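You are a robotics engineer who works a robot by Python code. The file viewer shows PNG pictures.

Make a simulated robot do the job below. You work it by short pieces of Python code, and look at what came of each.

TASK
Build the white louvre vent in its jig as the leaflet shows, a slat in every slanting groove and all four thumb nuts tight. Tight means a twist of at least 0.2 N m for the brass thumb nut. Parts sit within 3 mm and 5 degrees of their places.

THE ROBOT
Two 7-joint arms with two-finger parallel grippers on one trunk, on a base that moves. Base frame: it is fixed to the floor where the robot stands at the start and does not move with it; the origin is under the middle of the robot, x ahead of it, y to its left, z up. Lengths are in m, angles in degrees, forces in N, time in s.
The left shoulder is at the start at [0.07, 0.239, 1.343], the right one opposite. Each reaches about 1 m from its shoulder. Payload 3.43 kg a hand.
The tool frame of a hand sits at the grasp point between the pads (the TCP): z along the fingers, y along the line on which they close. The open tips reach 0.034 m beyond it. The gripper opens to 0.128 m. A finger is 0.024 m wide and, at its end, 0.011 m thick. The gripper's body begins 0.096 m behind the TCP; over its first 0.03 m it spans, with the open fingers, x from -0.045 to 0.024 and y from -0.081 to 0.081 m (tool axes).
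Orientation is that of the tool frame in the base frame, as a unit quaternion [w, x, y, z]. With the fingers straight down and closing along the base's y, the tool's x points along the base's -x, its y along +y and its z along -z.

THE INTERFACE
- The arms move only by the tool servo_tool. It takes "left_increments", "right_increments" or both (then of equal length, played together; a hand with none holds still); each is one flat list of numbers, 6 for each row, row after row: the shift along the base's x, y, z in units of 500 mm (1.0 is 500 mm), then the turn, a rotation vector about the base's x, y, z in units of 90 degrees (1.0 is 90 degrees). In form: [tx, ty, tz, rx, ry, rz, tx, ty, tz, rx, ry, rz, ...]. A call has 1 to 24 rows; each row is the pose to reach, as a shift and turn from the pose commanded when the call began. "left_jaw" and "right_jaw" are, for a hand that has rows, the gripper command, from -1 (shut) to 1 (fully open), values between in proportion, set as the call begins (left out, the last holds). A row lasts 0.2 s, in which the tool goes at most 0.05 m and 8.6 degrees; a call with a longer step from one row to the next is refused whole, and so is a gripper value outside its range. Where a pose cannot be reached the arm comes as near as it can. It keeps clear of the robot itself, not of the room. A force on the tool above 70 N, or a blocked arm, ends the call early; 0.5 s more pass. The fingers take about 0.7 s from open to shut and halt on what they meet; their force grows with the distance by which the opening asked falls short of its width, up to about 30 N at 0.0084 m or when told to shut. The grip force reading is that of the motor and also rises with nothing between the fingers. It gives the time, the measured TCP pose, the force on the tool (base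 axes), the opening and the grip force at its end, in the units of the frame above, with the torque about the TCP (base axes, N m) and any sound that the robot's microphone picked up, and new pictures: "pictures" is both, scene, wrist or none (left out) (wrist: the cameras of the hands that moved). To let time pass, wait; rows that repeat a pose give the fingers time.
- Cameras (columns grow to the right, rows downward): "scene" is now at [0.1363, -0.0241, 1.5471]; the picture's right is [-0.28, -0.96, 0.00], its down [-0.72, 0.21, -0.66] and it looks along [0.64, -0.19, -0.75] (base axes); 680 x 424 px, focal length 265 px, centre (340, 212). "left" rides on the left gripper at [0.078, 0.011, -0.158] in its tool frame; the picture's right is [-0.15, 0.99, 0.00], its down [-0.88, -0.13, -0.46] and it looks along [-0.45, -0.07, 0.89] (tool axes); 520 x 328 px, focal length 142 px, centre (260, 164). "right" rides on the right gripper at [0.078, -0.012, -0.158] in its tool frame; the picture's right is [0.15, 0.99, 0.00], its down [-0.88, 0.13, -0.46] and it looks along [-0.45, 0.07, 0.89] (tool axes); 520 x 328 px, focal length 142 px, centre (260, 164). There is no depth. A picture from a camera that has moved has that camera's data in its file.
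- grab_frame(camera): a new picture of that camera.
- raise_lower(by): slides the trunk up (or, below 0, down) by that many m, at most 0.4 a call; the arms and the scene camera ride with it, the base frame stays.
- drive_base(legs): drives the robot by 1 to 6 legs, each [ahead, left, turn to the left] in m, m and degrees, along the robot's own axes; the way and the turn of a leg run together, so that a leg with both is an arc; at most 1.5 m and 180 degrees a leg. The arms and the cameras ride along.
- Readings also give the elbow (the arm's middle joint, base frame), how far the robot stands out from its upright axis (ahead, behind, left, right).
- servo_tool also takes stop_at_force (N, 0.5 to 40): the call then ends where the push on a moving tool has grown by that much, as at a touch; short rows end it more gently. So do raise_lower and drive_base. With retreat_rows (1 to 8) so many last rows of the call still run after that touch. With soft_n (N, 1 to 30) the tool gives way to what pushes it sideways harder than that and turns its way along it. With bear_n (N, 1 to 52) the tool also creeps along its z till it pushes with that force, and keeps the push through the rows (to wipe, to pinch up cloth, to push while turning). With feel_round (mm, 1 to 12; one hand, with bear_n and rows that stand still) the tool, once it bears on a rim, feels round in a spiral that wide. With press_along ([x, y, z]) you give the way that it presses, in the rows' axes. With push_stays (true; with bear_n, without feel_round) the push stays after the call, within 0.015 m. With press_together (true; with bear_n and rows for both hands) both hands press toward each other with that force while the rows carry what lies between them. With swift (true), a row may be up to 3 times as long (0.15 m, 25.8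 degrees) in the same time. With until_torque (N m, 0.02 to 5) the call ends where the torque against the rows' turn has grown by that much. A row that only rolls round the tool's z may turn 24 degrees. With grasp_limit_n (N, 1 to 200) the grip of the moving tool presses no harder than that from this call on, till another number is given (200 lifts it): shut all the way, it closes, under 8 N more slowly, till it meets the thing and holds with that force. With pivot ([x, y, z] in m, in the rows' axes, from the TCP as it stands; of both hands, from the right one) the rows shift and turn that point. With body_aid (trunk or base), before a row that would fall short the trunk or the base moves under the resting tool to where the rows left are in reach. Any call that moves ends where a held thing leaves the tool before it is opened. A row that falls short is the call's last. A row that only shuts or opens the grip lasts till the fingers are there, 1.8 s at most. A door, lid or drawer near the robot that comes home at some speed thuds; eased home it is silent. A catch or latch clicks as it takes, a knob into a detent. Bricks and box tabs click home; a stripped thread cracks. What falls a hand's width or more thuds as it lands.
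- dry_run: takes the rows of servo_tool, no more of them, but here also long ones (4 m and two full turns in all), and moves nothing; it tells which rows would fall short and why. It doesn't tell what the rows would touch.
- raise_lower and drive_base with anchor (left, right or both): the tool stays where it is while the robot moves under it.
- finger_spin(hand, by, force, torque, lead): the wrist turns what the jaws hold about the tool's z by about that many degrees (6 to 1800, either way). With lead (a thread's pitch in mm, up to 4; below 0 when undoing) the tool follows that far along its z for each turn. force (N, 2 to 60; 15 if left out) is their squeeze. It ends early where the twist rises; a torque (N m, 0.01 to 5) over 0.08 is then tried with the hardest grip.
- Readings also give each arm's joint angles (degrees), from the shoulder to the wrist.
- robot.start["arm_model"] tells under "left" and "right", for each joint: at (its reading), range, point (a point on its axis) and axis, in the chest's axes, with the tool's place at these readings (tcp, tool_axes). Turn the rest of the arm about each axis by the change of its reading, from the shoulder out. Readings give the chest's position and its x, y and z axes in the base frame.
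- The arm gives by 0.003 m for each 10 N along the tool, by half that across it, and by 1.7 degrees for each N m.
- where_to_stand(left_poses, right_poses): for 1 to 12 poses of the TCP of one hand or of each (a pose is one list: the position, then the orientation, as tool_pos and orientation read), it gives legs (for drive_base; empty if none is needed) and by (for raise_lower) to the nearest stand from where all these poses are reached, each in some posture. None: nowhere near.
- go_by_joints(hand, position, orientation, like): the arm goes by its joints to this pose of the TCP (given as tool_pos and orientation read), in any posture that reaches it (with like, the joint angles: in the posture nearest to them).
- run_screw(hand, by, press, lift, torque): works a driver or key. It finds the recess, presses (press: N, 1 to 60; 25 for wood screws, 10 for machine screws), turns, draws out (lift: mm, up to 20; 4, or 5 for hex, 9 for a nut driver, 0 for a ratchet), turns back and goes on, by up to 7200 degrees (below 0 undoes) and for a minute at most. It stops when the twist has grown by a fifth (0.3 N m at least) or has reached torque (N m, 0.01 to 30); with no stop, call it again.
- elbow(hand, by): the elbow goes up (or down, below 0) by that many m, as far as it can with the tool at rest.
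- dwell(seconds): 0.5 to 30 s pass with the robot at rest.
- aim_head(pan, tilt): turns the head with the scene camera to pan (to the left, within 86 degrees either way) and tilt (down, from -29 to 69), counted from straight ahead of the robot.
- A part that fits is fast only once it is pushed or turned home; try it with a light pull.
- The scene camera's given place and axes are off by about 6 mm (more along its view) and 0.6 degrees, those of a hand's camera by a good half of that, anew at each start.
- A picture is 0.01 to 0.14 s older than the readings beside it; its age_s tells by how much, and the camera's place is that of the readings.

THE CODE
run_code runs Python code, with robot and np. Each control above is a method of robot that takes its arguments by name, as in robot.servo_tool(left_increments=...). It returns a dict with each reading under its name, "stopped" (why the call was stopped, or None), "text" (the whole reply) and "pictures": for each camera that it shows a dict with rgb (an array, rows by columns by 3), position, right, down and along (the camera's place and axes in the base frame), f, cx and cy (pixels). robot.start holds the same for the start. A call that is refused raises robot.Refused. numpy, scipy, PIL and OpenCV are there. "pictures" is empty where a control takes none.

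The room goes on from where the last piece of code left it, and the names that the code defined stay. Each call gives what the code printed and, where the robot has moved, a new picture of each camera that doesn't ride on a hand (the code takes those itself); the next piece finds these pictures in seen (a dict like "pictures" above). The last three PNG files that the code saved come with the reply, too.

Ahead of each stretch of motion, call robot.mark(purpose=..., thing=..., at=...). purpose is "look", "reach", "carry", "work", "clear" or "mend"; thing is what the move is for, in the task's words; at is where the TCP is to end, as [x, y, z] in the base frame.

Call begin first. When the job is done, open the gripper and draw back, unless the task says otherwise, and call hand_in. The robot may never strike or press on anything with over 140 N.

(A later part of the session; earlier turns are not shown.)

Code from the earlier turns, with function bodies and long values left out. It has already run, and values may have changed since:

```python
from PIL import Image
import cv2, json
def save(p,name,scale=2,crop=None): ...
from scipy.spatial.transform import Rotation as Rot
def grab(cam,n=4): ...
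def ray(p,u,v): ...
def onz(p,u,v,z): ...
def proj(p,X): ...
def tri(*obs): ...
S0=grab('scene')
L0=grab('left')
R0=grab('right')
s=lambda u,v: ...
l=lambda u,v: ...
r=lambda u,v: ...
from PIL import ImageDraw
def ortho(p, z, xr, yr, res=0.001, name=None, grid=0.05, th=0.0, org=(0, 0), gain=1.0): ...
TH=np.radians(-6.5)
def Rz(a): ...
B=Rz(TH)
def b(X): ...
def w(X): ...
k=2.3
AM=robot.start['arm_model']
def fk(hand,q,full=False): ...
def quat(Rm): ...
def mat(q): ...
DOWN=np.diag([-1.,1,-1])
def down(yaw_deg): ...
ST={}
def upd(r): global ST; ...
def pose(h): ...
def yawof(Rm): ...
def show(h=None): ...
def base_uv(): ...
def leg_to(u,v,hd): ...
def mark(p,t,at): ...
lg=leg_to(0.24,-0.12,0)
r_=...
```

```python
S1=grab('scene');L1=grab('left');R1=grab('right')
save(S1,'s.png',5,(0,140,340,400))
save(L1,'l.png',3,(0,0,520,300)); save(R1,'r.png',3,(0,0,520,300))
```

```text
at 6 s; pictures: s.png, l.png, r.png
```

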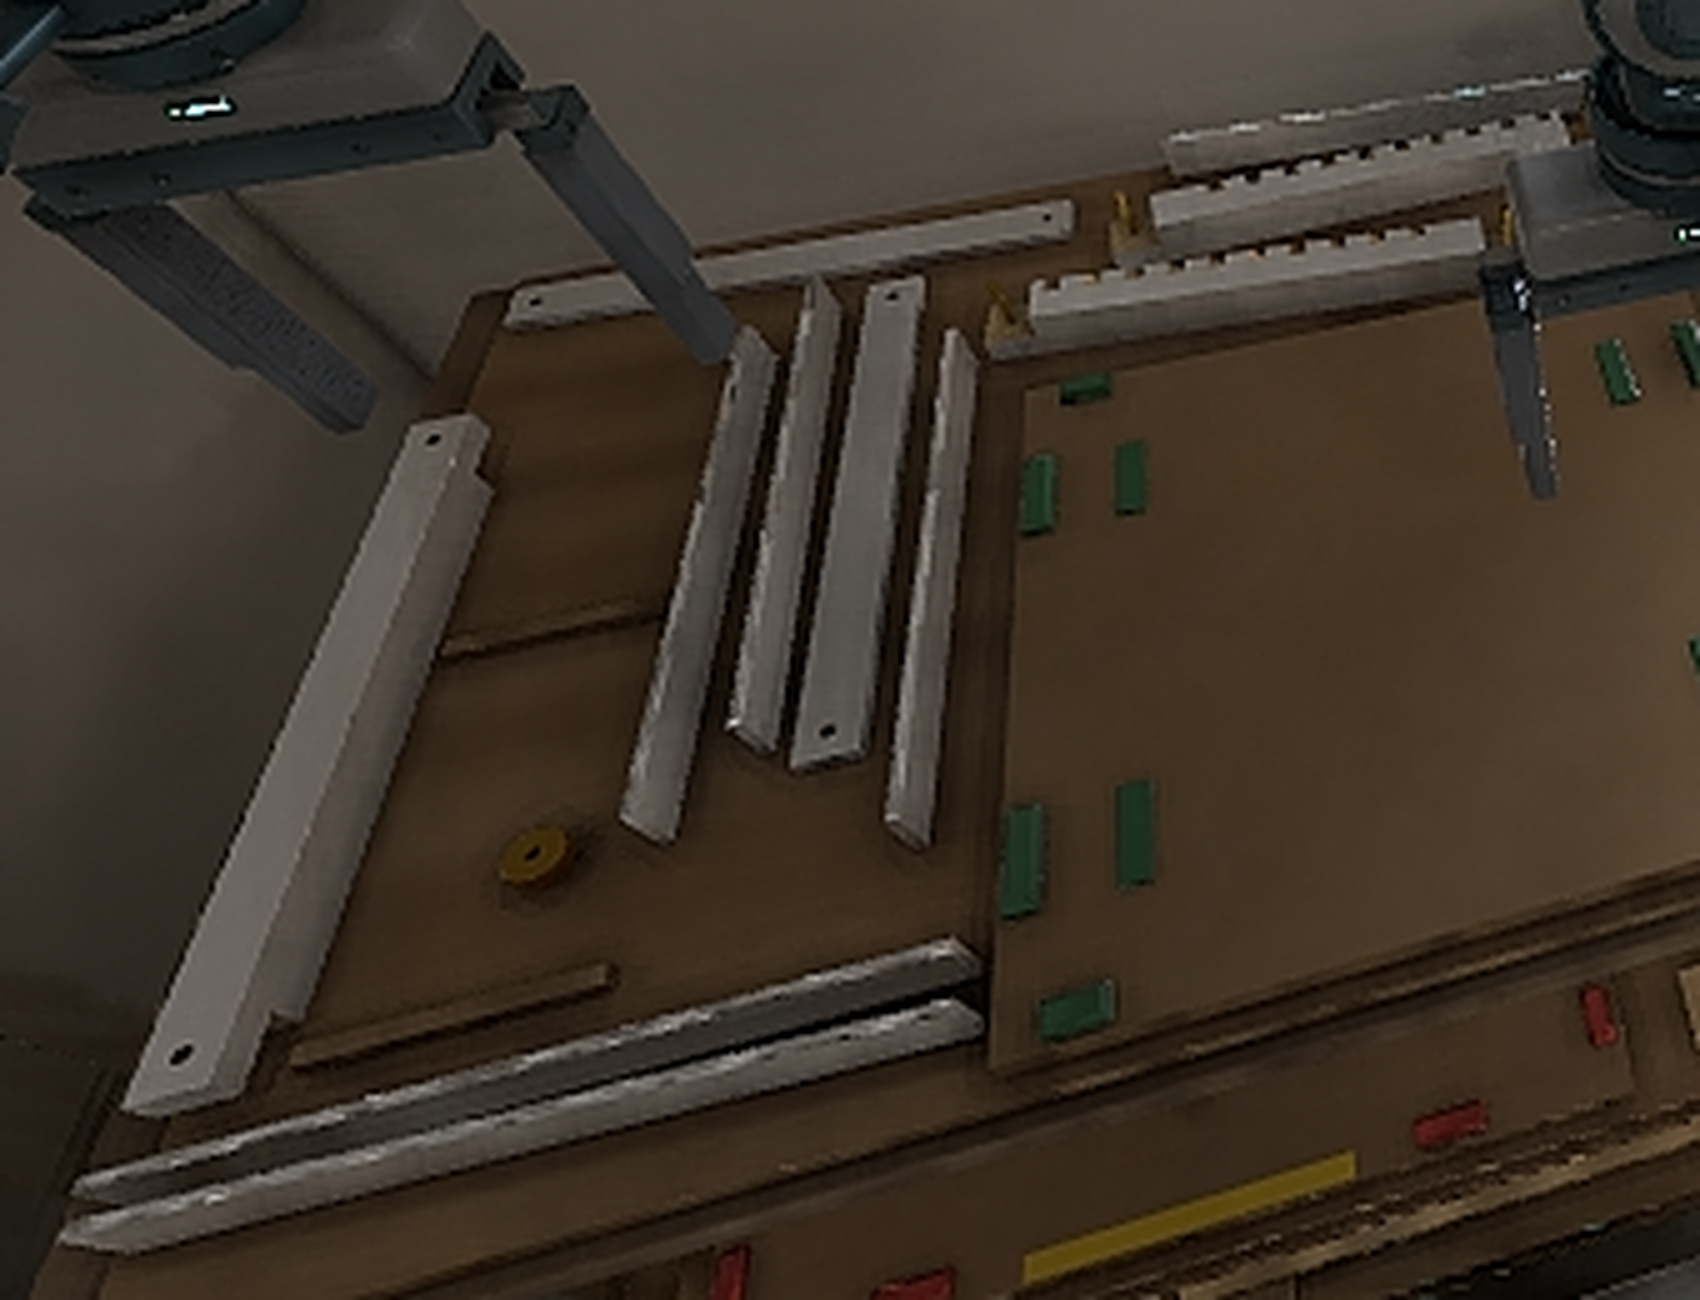

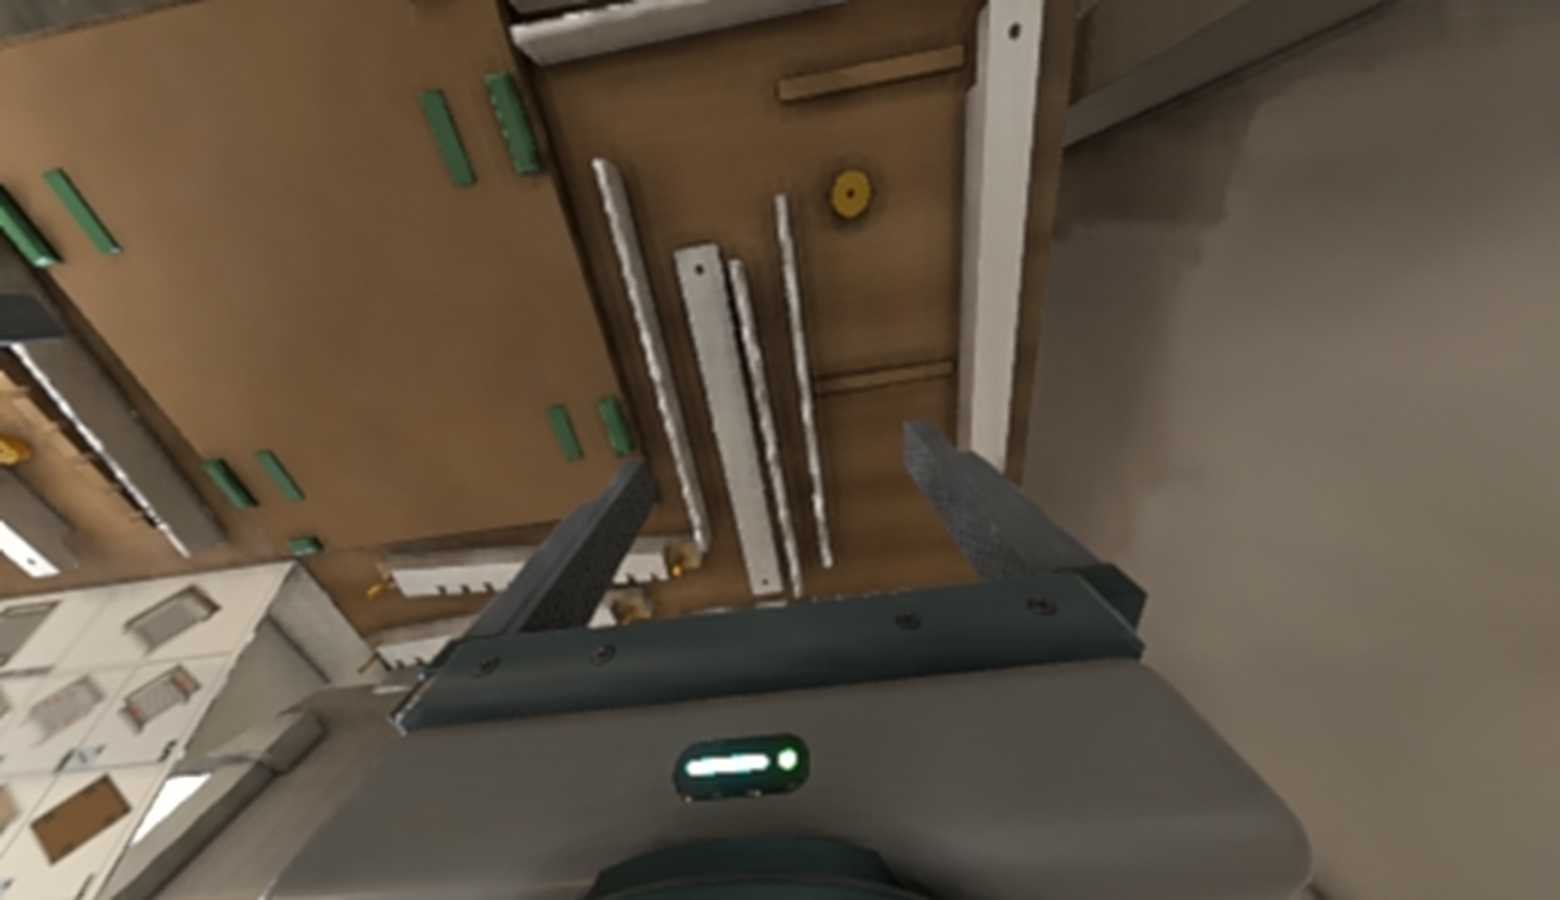

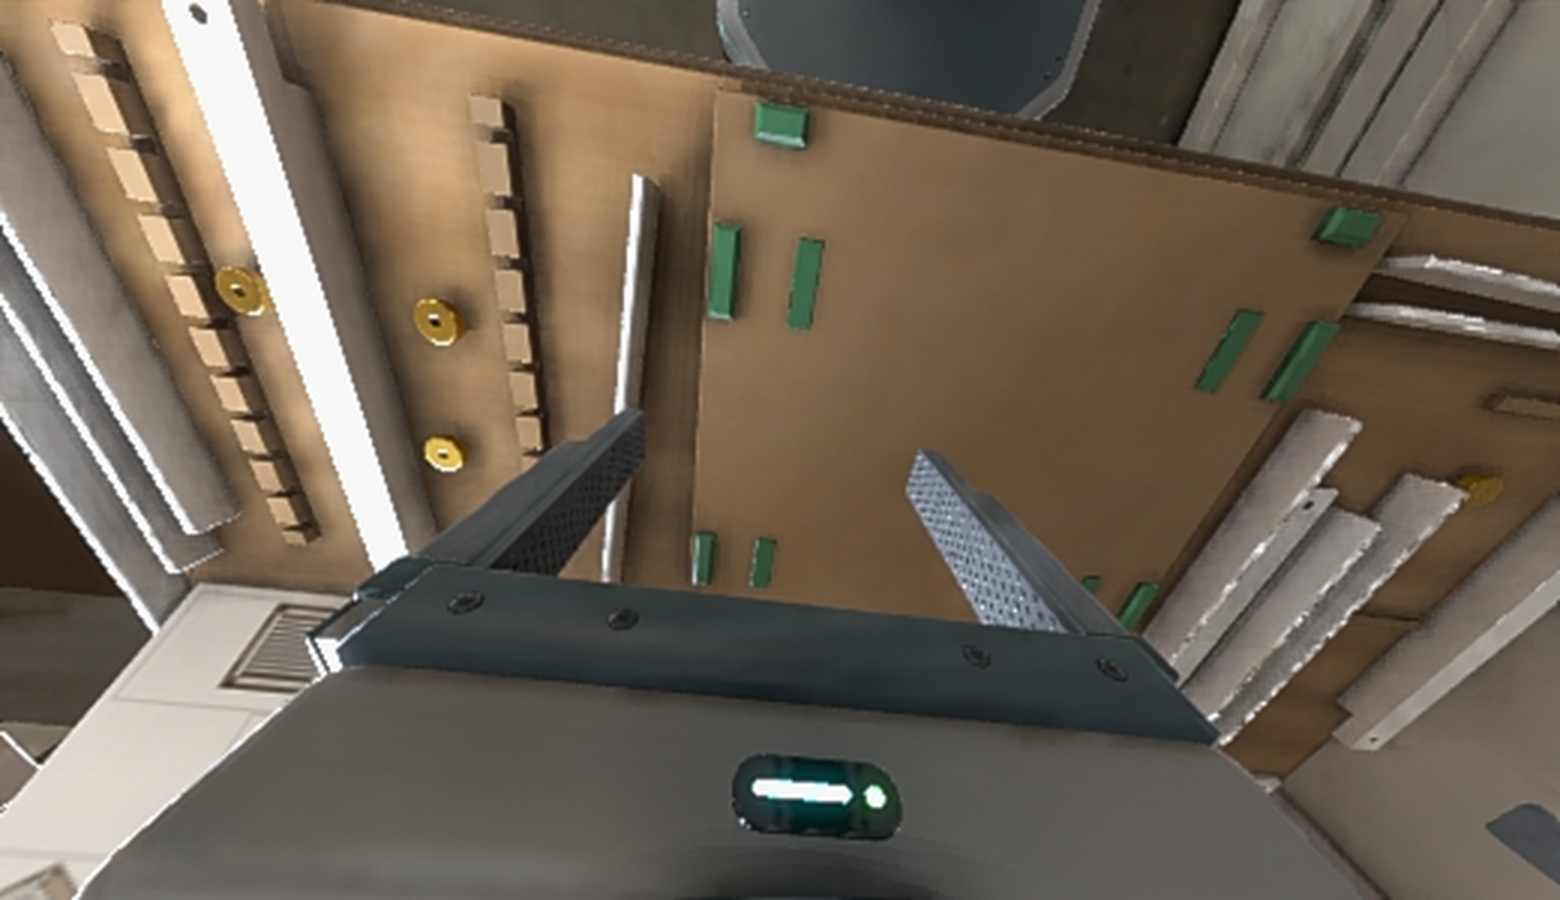

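```python
from scipy.spatial.transform import Slerp
def ori(yaw=0,pitch=0,roll=0):
    # bench frame: yaw about z first, then lean: pitch>0 points the fingers ahead (+u), roll>0 points them left (+v)
    return B@Rot.from_rotvec([np.radians(roll),-np.radians(pitch),0]).as_matrix()@Rz(np.radians(yaw))@DOWN
def dense(P0,R0_,wps,blend=0.03):
    Ps=[P0]+[w(p) for p,_ in wps]; Rs=[R0_]
    for _,R_ in wps: Rs.append(Rs[-1] if R_ is None else R_)
    pts=[];rots=[]
    for i in range(len(Ps)-1):
        d=np.linalg.norm(Ps[i+1]-Ps[i]); rv=Rot.from_matrix(Rs[i+1]@Rs[i].T).as_rotvec()
        n=max(2,int(max(d/0.001,np.degrees(np.linalg.norm(rv))/0.172)))
        for t in np.arange(n)/n:
            pts.append(Ps[i]+t*(Ps[i+1]-Ps[i])); rots.append((Rot.from_rotvec(rv*t)*Rot.from_matrix(Rs[i])).as_quat())
    pts.append(Ps[-1]); rots.append(Rot.from_matrix(Rs[-1]).as_quat())
    pts=np.array(pts); rots=np.array(rots)
    for i in range(1,len(rots)):
        if rots[i]@rots[i-1]<0: rots[i]*=-1
    k=int(blend*1000)
    if k>0 and len(wps)>1:
        A=np.hstack([pts,rots]); C=np.vstack([np.zeros(7),np.cumsum(A,0)]); N=len(A)
        i=np.arange(N); kk=np.minimum(k,np.minimum(i,N-1-i))
        A=(C[i+kk+1]-C[i-kk])/(2*kk+1)[:,None]; pts=A[:,:3]; rots=A[:,3:]/np.linalg.norm(A[:,3:],axis=1)[:,None]
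    return pts,rots
def sample(pts,rots,step=0.04,n=None):
    N=len(pts)-1
    if n is None: n=max(2,int(np.ceil(N*0.001/step))+2)
    v=np.minimum(1,np.minimum((np.arange(n)+1)/2.0,(n-np.arange(n))/2.6)); s_=np.cumsum(v)/v.sum()*N
    P=np.stack([np.interp(s_,np.arange(N+1),pts[:,j]) for j in range(3)],1)
    Q=np.stack([np.interp(s_,np.arange(N+1),rots[:,j]) for j in range(4)],1)
    return P,Rot.from_quat(Q)
def rows_of(P0,R0_,P,Rr):
    rv=(Rr*Rot.from_matrix(R0_).inv()).as_rotvec()
    return [float(x) for x in np.hstack([(P-P0)/0.5,rv/(np.pi/2)]).ravel()]
def jawv(g): return float(np.clip(g/0.128*2-1,-1,1))
def plan(h,wps,step=0.04,blend=0.03,n=None):
    P0,R0_=pose(h); return sample(*dense(P0,R0_,wps,blend),step,n)
def dry(h,wps,**kw):
    P0,R0_=pose(h); P,Rr=plan(h,wps,**kw)
    if len(P)>24: P,Rr=plan(h,wps,n=24,blend=kw.get('blend',0.03))
    print(robot.dry_run(**{h+'_increments':rows_of(P0,R0_,P,Rr)})['text'])
def go(h,wps,gap=None,step=0.04,blend=0.03,hold=0,quiet=False,**kw):
    P,Rr=plan(h,wps,step,blend)
    if hold:
        P=np.vstack([P]+[P[-1:]]*hold); Rr=Rot.concatenate([Rr]+[Rr[-1:]]*hold)
    nch=int(np.ceil(len(P)/24))
    for idx in np.array_split(np.arange(len(P)),nch):
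        P0,R0_=pose(h); a={h+'_increments':rows_of(P0,R0_,P[idx],Rr[idx])}
        if gap is not None: a[h+'_jaw']=jawv(gap); gap=None
        r_=upd(robot.servo_tool(**a,**kw))
        if r_['stopped']: print('STOPPED',r_['stopped']); break
    extra=[x for x in r_['text'].split('\n') if not x.startswith(('left_','right_','clock','trunk','robot x','stands','chest','head'))]
    if extra: print(extra)
    if not quiet: show(h)
    return r_
wps=[([0.86,-0.36,1.05],ori(0,12)),([1.080,-0.504,1.097],ori(0,32))]
dry('right',wps)
mark('look','leaflet',wps[-1][0])
go('right',wps,blend=0.08)
R2=grab('right',8); S2=grab('scene')
def leaf(p,res=0.0003,s0=0,s1=0.3,v0=-0.30,v1=-0.735,name='o.png'):
    ss=np.arange(s1,s0,-res); vs=np.arange(v0,v1,-res); Sg,V=np.meshgrid(ss,vs,indexing='ij')
    P=w(np.stack([0.988+0.515*Sg,V,0.818+0.857*Sg],-1)); uv=proj(p,P).astype(np.float32)
    im=cv2.remap(np.asarray(p['rgb'],np.float32),uv[...,0]-0.5,uv[...,1]-0.5,cv2.INTER_LANCZOS4)
    Image.fromarray(np.clip(im,0,255).astype(np.uint8)).save(name)
leaf(R2); save(R2,'r.png',3)
```

```text
every row is in reach
["right joints allow a turn about the tool's z of: [330.0, -20.0]"]
right uvz [ 1.0766 -0.5038  1.0971] ypr [ -0.17 -32.21   0.04] F [ 0.4 -0.6 -0.6] M [ 0.01 -0.03  0.02] gap 0.1282 gf 0.0 q [96.3, 44.8, -89.1, 73.5, -103.4, 68.0, -148.7] elb [ 0.64 -0.63  1.26] stop None
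at 10 s; pictures: scene, o.png, r.png
```

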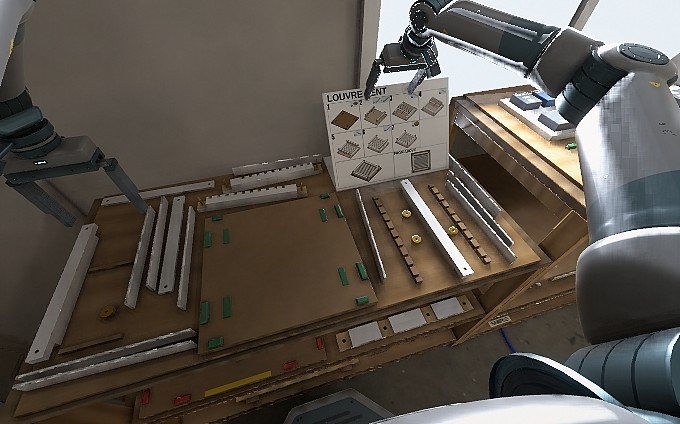

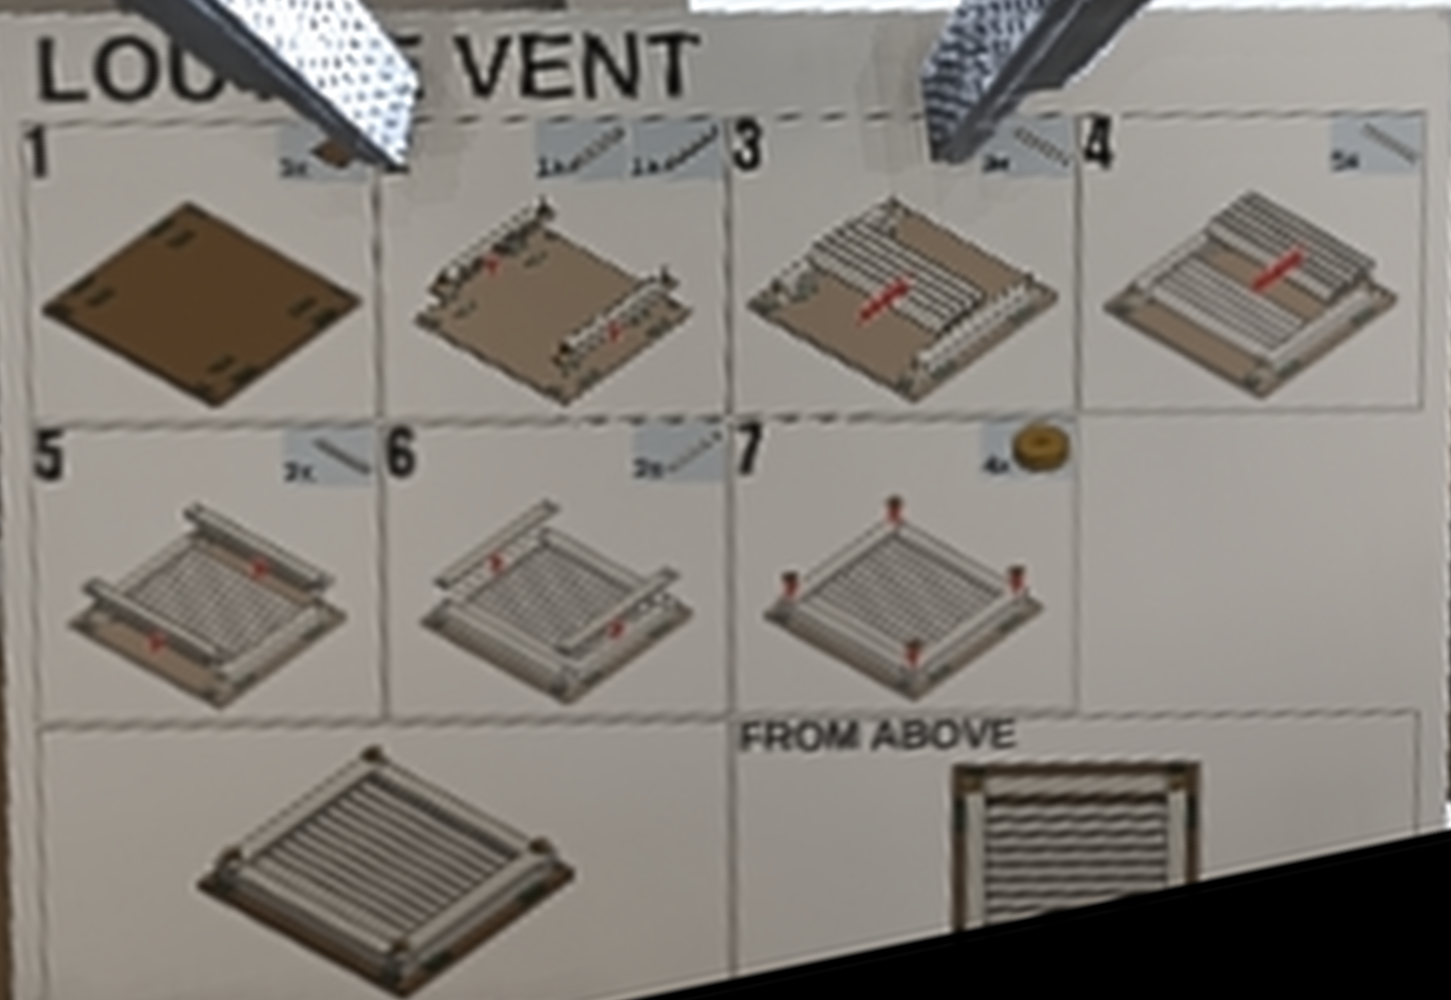

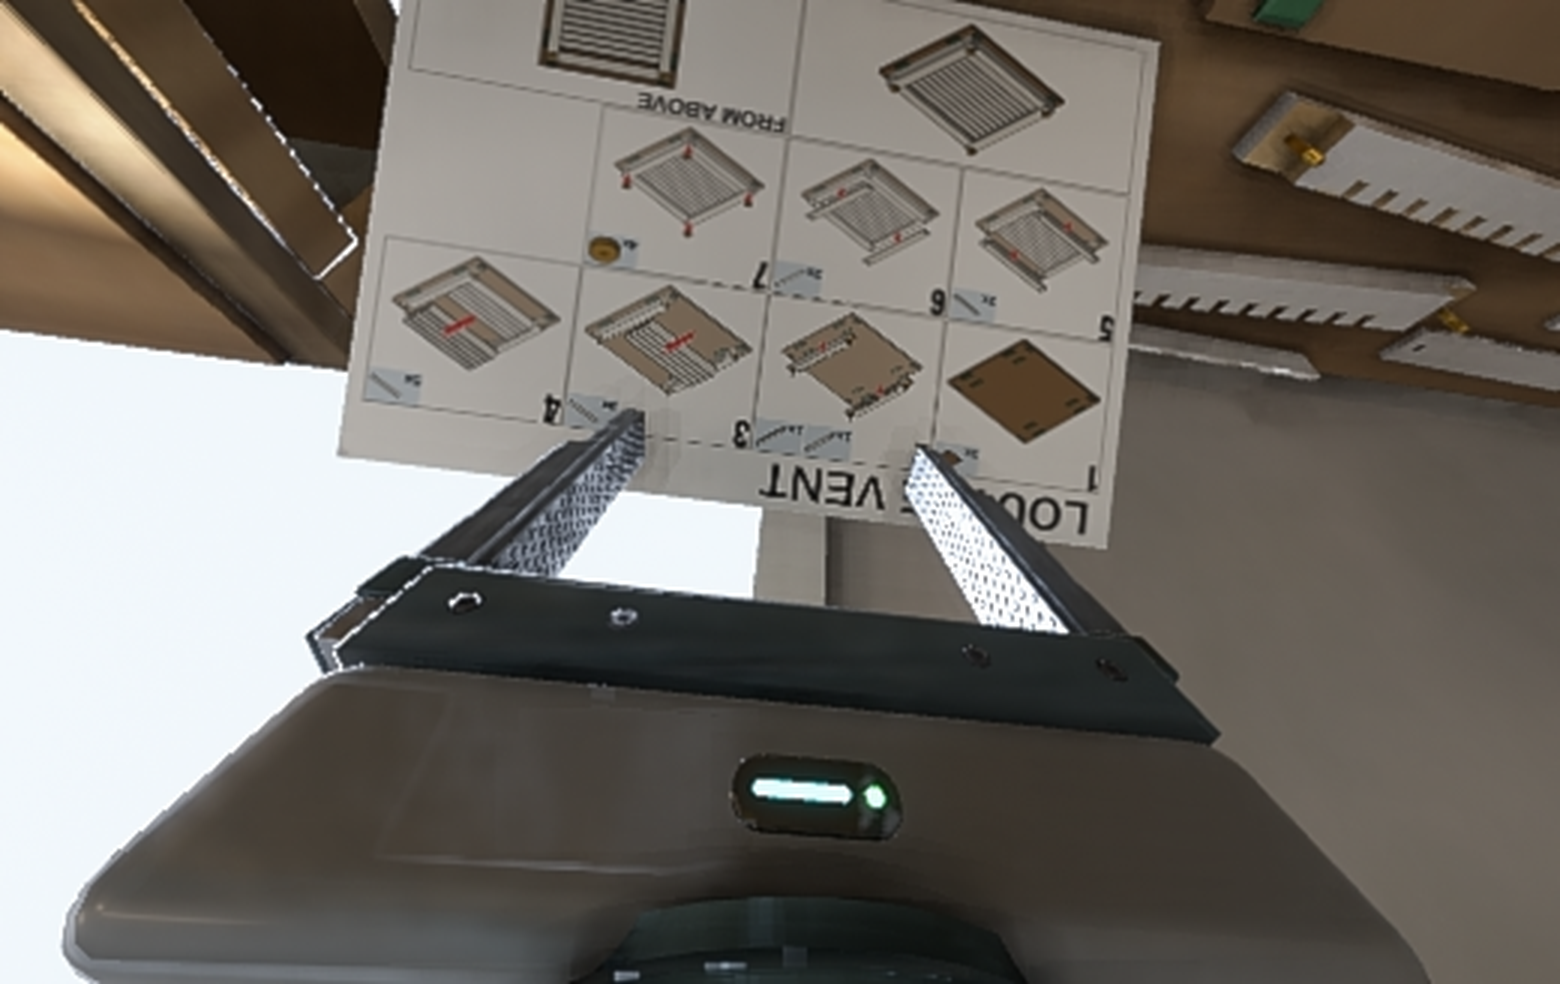

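```python
leaf(R2,0.00016,0.165,0.275,-0.41,-0.73,'a.png')
leaf(R2,0.00016,0.0,0.18,-0.31,-0.60,'b.png')
save(R2['rgb']*1.3 if False else np.clip(R2['rgb']*1.4,0,255),'c.png',10,(370,10,520,140))
```

```text
at 10 s; pictures: a.png, b.png, c.png
```

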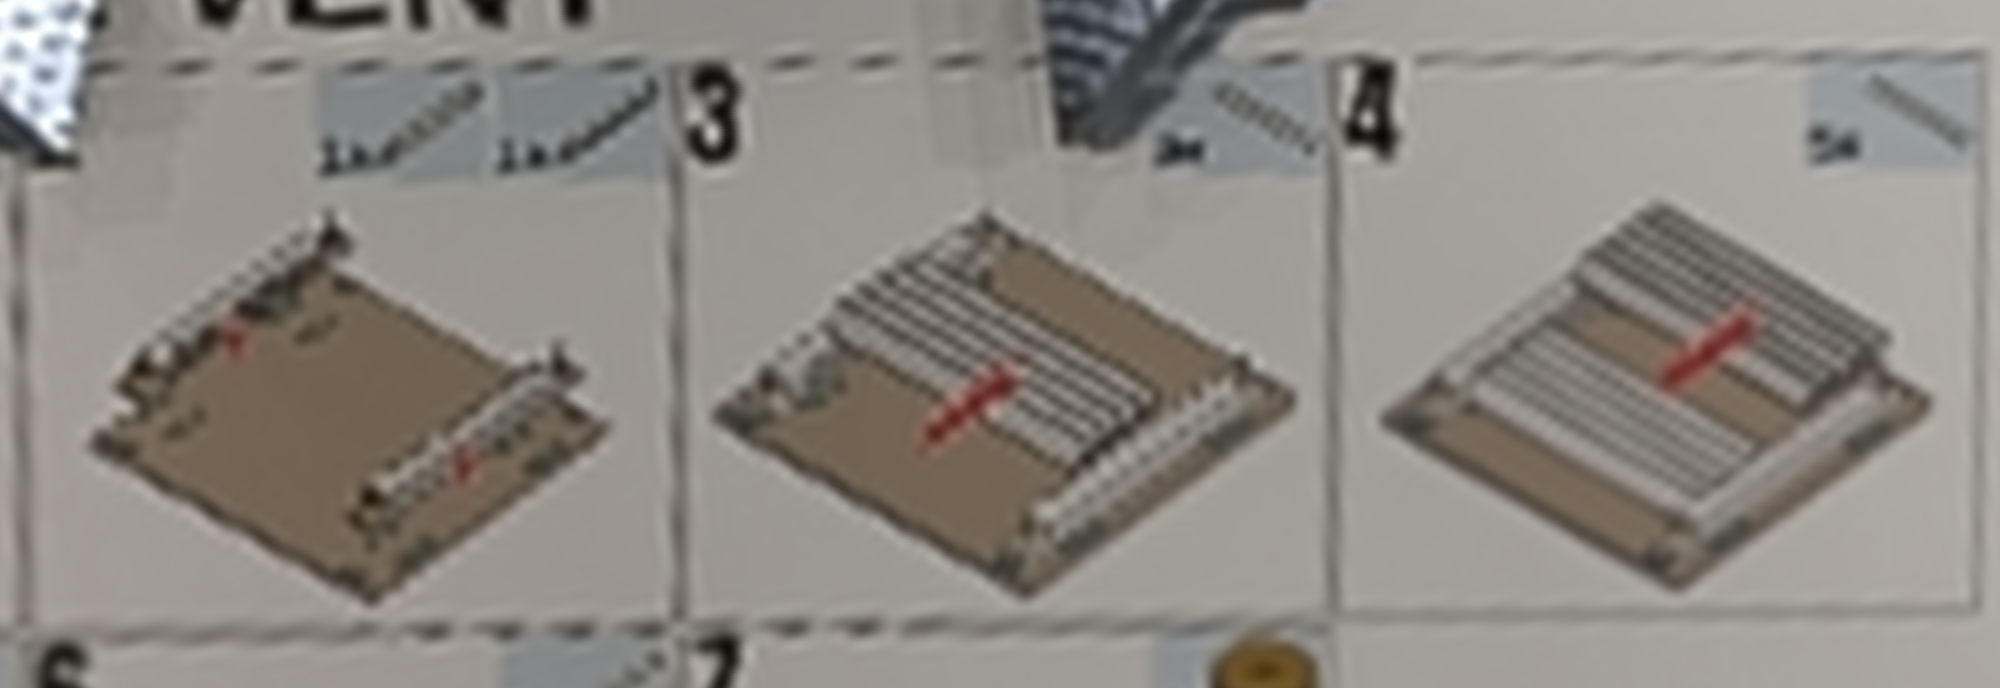

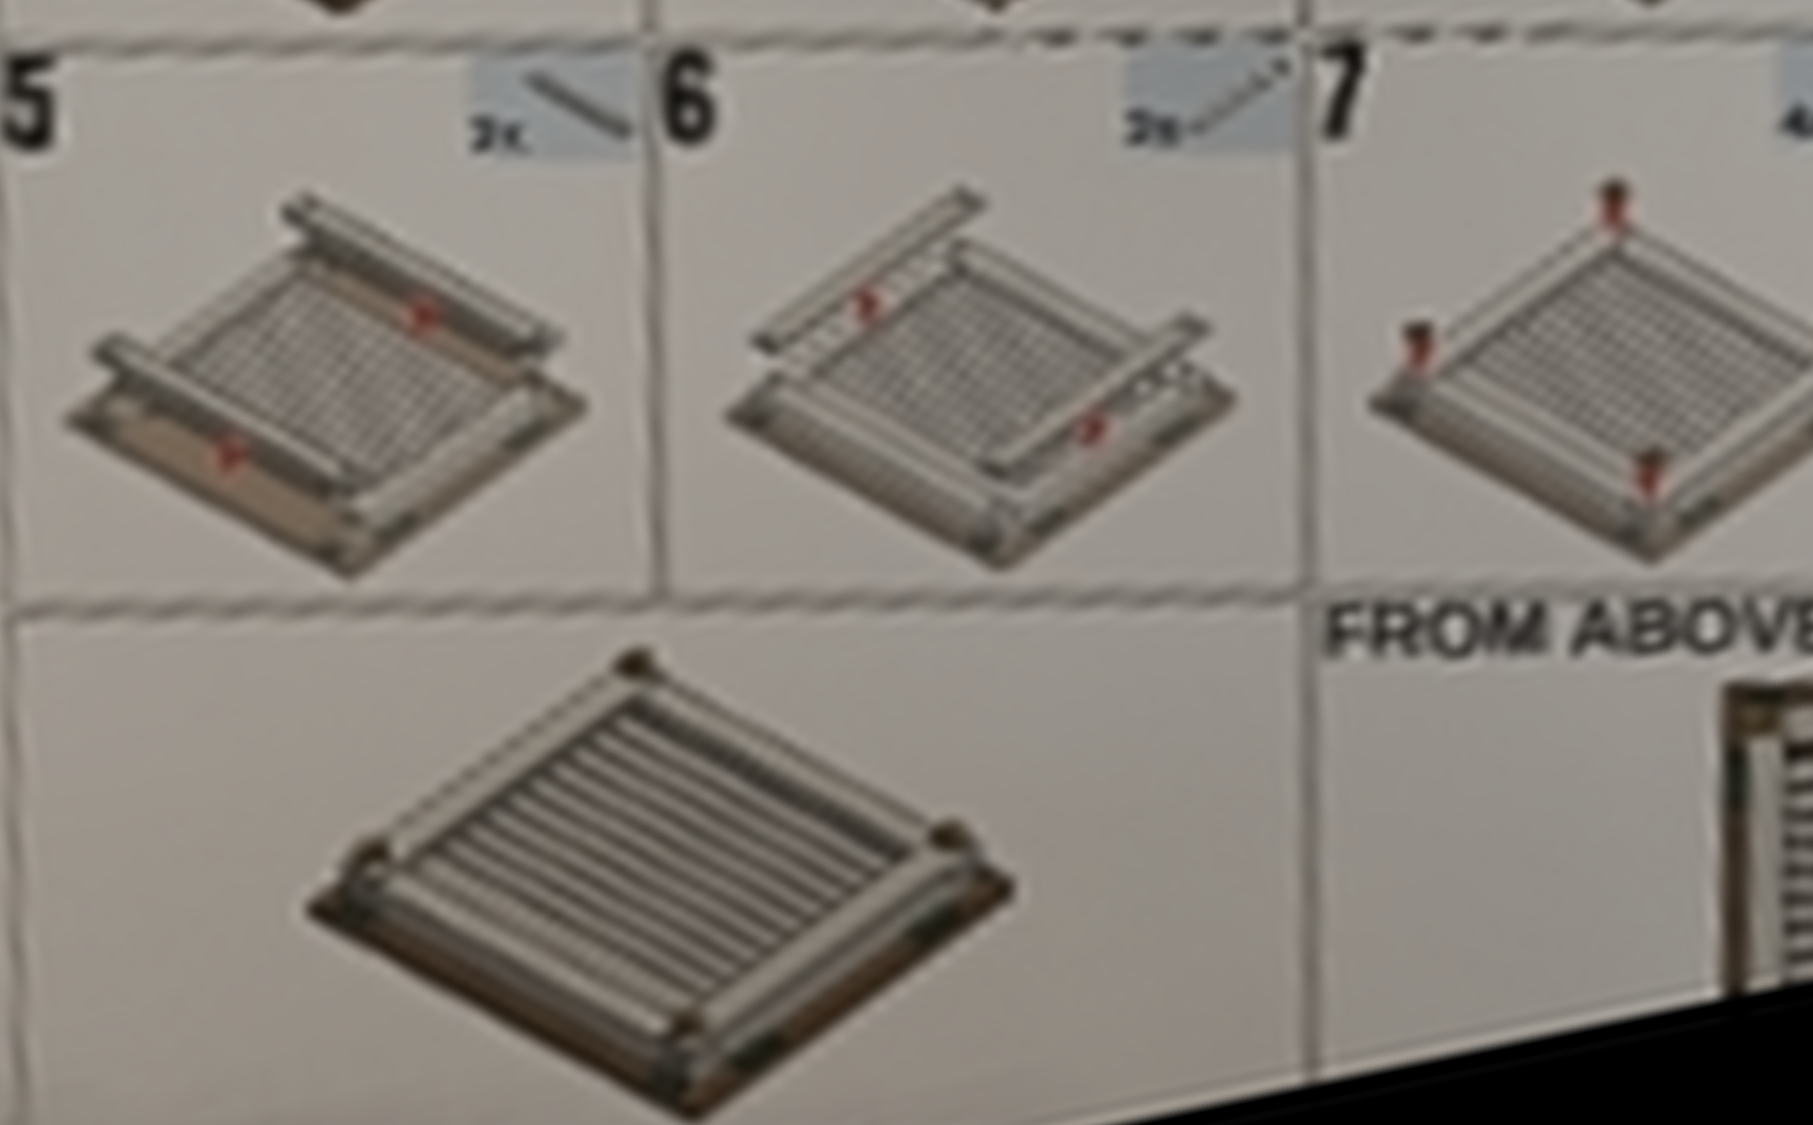

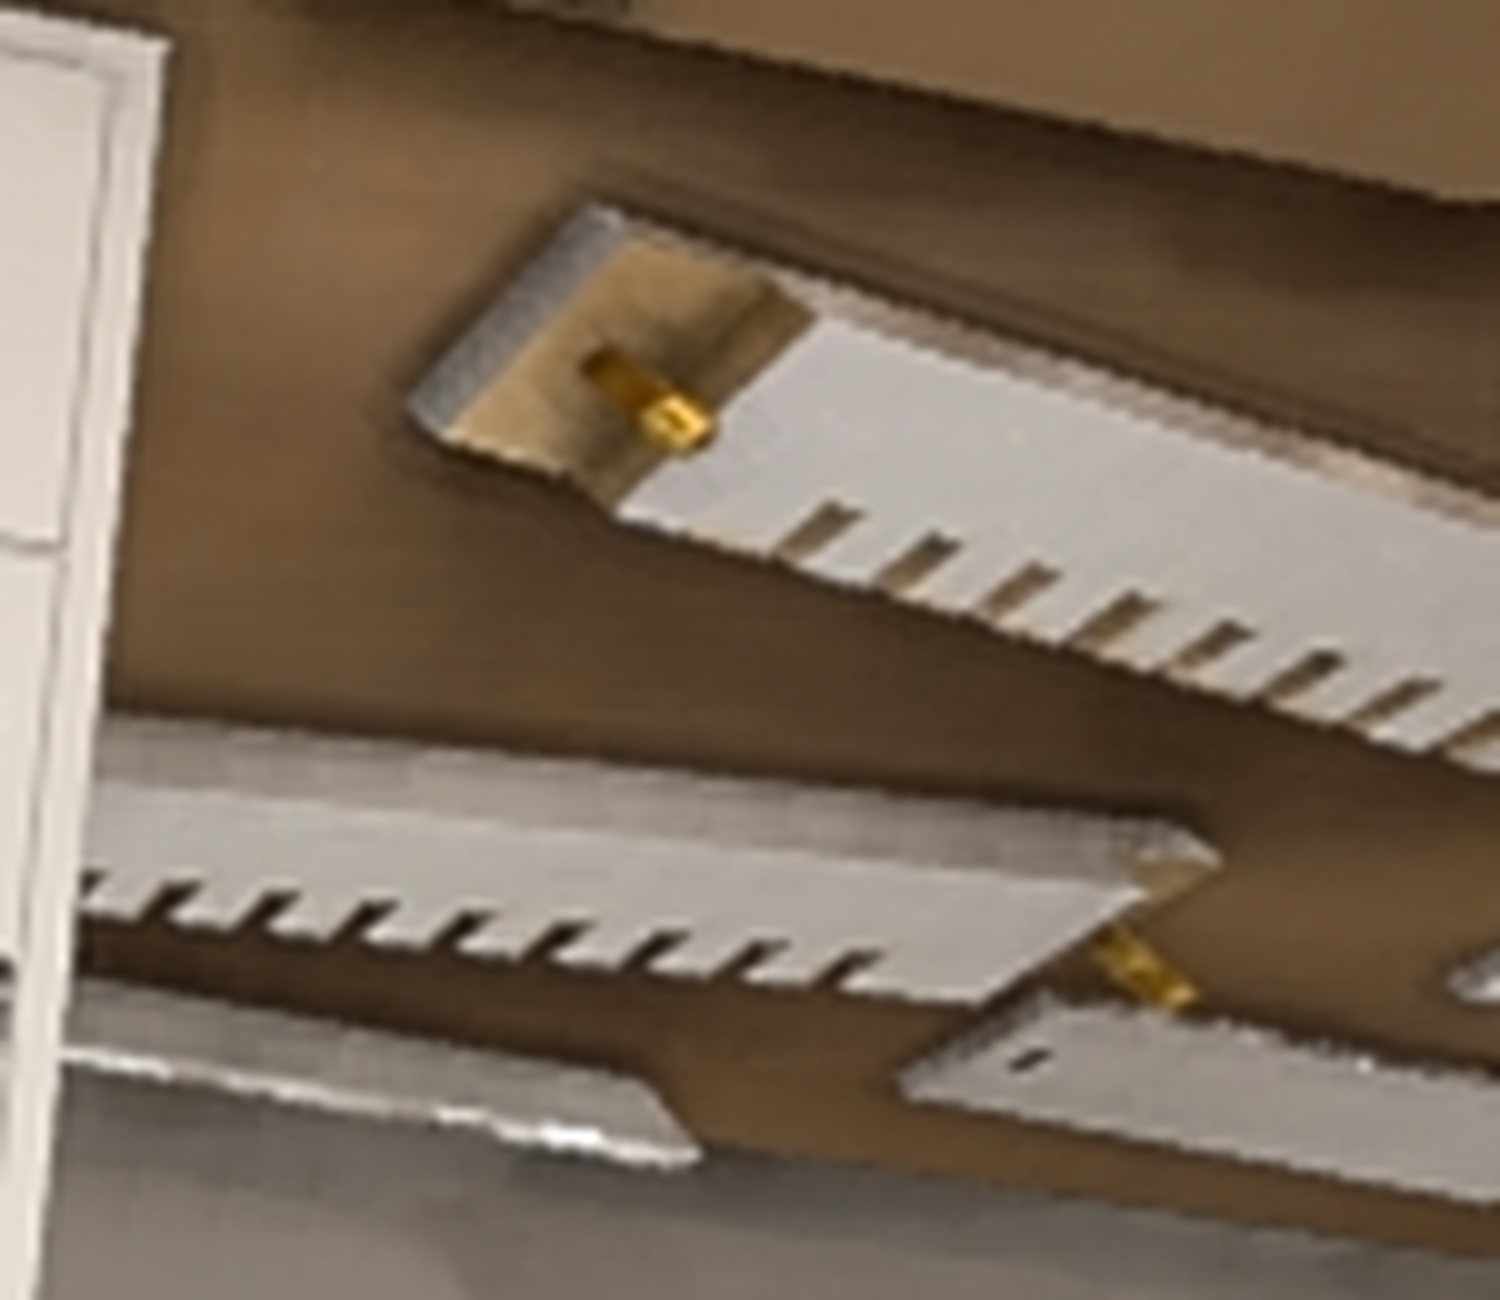

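```python
s1=lambda u,v:(S1,u/5,140+v/5)
l1=lambda u,v:(L1,u/3,v/3)
r1=lambda u,v:(R1,u/3,v/3)
r2=lambda u,v:(R2,370+u/10,10+v/10)
def T(nm,*o):
    X,e=tri(*o); print(nm,b(X),[tuple(x) for x in np.array(e).tolist()]); return b(X)
T('railL near hole',s1(181,1054),l1(1014,30))
T('railL far hole',s1(433,439),r1(1373,741),s(195,397))
T('stripA near hole',s1(828,731),l1(699,269),r1(1308,506))
T('stripA far hole',s1(891,296),l1(765,582))
T('stripB right hole',s1(1047,217),r2(1029,1059),s(515,309))
T('stripB left hole',s1(535,301),s(229,333))
T('nutL',s1(532,853),l1(850,193),r1(1481,487))
T('stud1 L top',s1(993,288),l1(677,571))
T('stud1 R top',s1(1510,208),l1(372,594),r2(678,420))
T('stud2 L top',s1(1120,194),r2(1180,992))
T('stile1 top R near corner',s1(1484,231),r2(825,315),l1(391,570))
T('stile1 top R far corner',s1(1478,219),r2(617,517),l1(408,598))
T('stile1 top L near corner',s1(1031,303),l1(662,552))
T('stile2 top L near',s1(1155,218),r2(1145,892))
T('stile2 top L far',s1(1150,196),r2(980,1000))
T('slat10 top L',s1(1168,137),r2(700,1160))
T('slat10 bot L',s1(1172,175),r2(640,1080))
T('slatL1 near top',s1(890,820),l1(598,160),r1(1360,424))
T('slatL1 far top',s1(951,330),l1(704,550))
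T('slatL2 near top',s1(732,723),l1(735,261),r1(1378,524))
T('slatL3 near top',s1(625,820),l1(781,196),r1(1465,494))
T('slatL3 far top',s1(743,327),l1(828,566))
save(np.clip(S2['rgb']*1.3,0,255),'a.png',7,(330,150,550,320))
save(np.clip(S2['rgb']*1.6,0,255),'b.png',12,(190,145,335,230))
save(np.clip(S2['rgb']*1.6,0,255),'c.png',8,(185,185,385,365))
```

```text
railL near hole [0.6871 0.4007 0.8423] [(1.9, -0.7), (1.6, -1.5)]
railL far hole [1.0012 0.4011 0.8542] [(-0.9, 0.6), (0.3, 1.7), (0.6, 0.9)]
stripA near hole [0.7771 0.1845 0.8227] [(-0.2, 0.4), (-0.2, -2.7), (-2.2, 2.2)]
stripA far hole [1.083  0.1858 0.8263] [(-0.0, 0.1), (-0.0, 0.2)]
stripB right hole [1.1303 0.0939 0.8261] [(-0.1, 0.8), (-0.1, 2.1), (0.7, 0.7)]
stripB left hole [1.1455 0.4037 0.8242] [(-0.2, -0.3), (0.1, 0.3)]
nutL [0.7446 0.3012 0.8265] [(0.4, 1.4), (0.3, -4.3), (-3.4, 3.8)]
stud1 L top [1.0323 0.1094 0.8599] [(-0.1, 0.5), (-0.2, 0.6)]
stud1 R top [ 1.0123 -0.2002  0.8591] [(-0.3, 1.7), (-2.0, -0.5), (-3.3, 5.2)]
stud2 L top [1.0852 0.0311 0.8672] [(0.9, 1.3), (0.1, 2.0)]
stile1 top R near corner [ 0.9985 -0.1817  0.8491] [(0.3, 3.4), (-2.9, 6.3), (-2.4, 0.9)]
stile1 top R far corner [ 1.0294 -0.1809  0.845 ] [(-0.3, 0.5), (-2.3, 3.6), (-1.1, -1.3)]
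stile1 top L near corner [1.0215 0.0928 0.8471] [(-0.4, 1.8), (-0.7, 1.9)]
stile2 top L near [1.073  0.0138 0.8522] [(1.1, 1.5), (0.2, 2.4)]
stile2 top L far [1.1029 0.0187 0.849 ] [(0.6, 0.9), (0.1, 1.4)]
slat10 top L [1.1546 0.0049 0.8552] [(0.5, 0.8), (0.1, 1.1)]
slat10 bot L [1.1573 0.0116 0.8196] [(0.7, 1.1), (0.1, 1.5)]
slatL1 near top [0.7074 0.1383 0.8466] [(0.1, 0.4), (-0.7, -3.8), (-3.2, 2.8)]
slatL1 far top [1.0194 0.1371 0.8466] [(-0.0, 0.0), (-0.0, 0.1)]
slatL2 near top [0.7768 0.2147 0.8462] [(0.1, 0.9), (-0.1, -2.9), (-2.2, 2.9)]
slatL3 near top [0.7426 0.253  0.8459] [(0.0, -0.3), (0.3, -4.1), (-3.7, 2.0)]
slatL3 far top [1.0522 0.254  0.8506] [(0.0, -0.1), (0.0, -0.1)]
at 10 s; pictures: a.png, b.png, c.png
```

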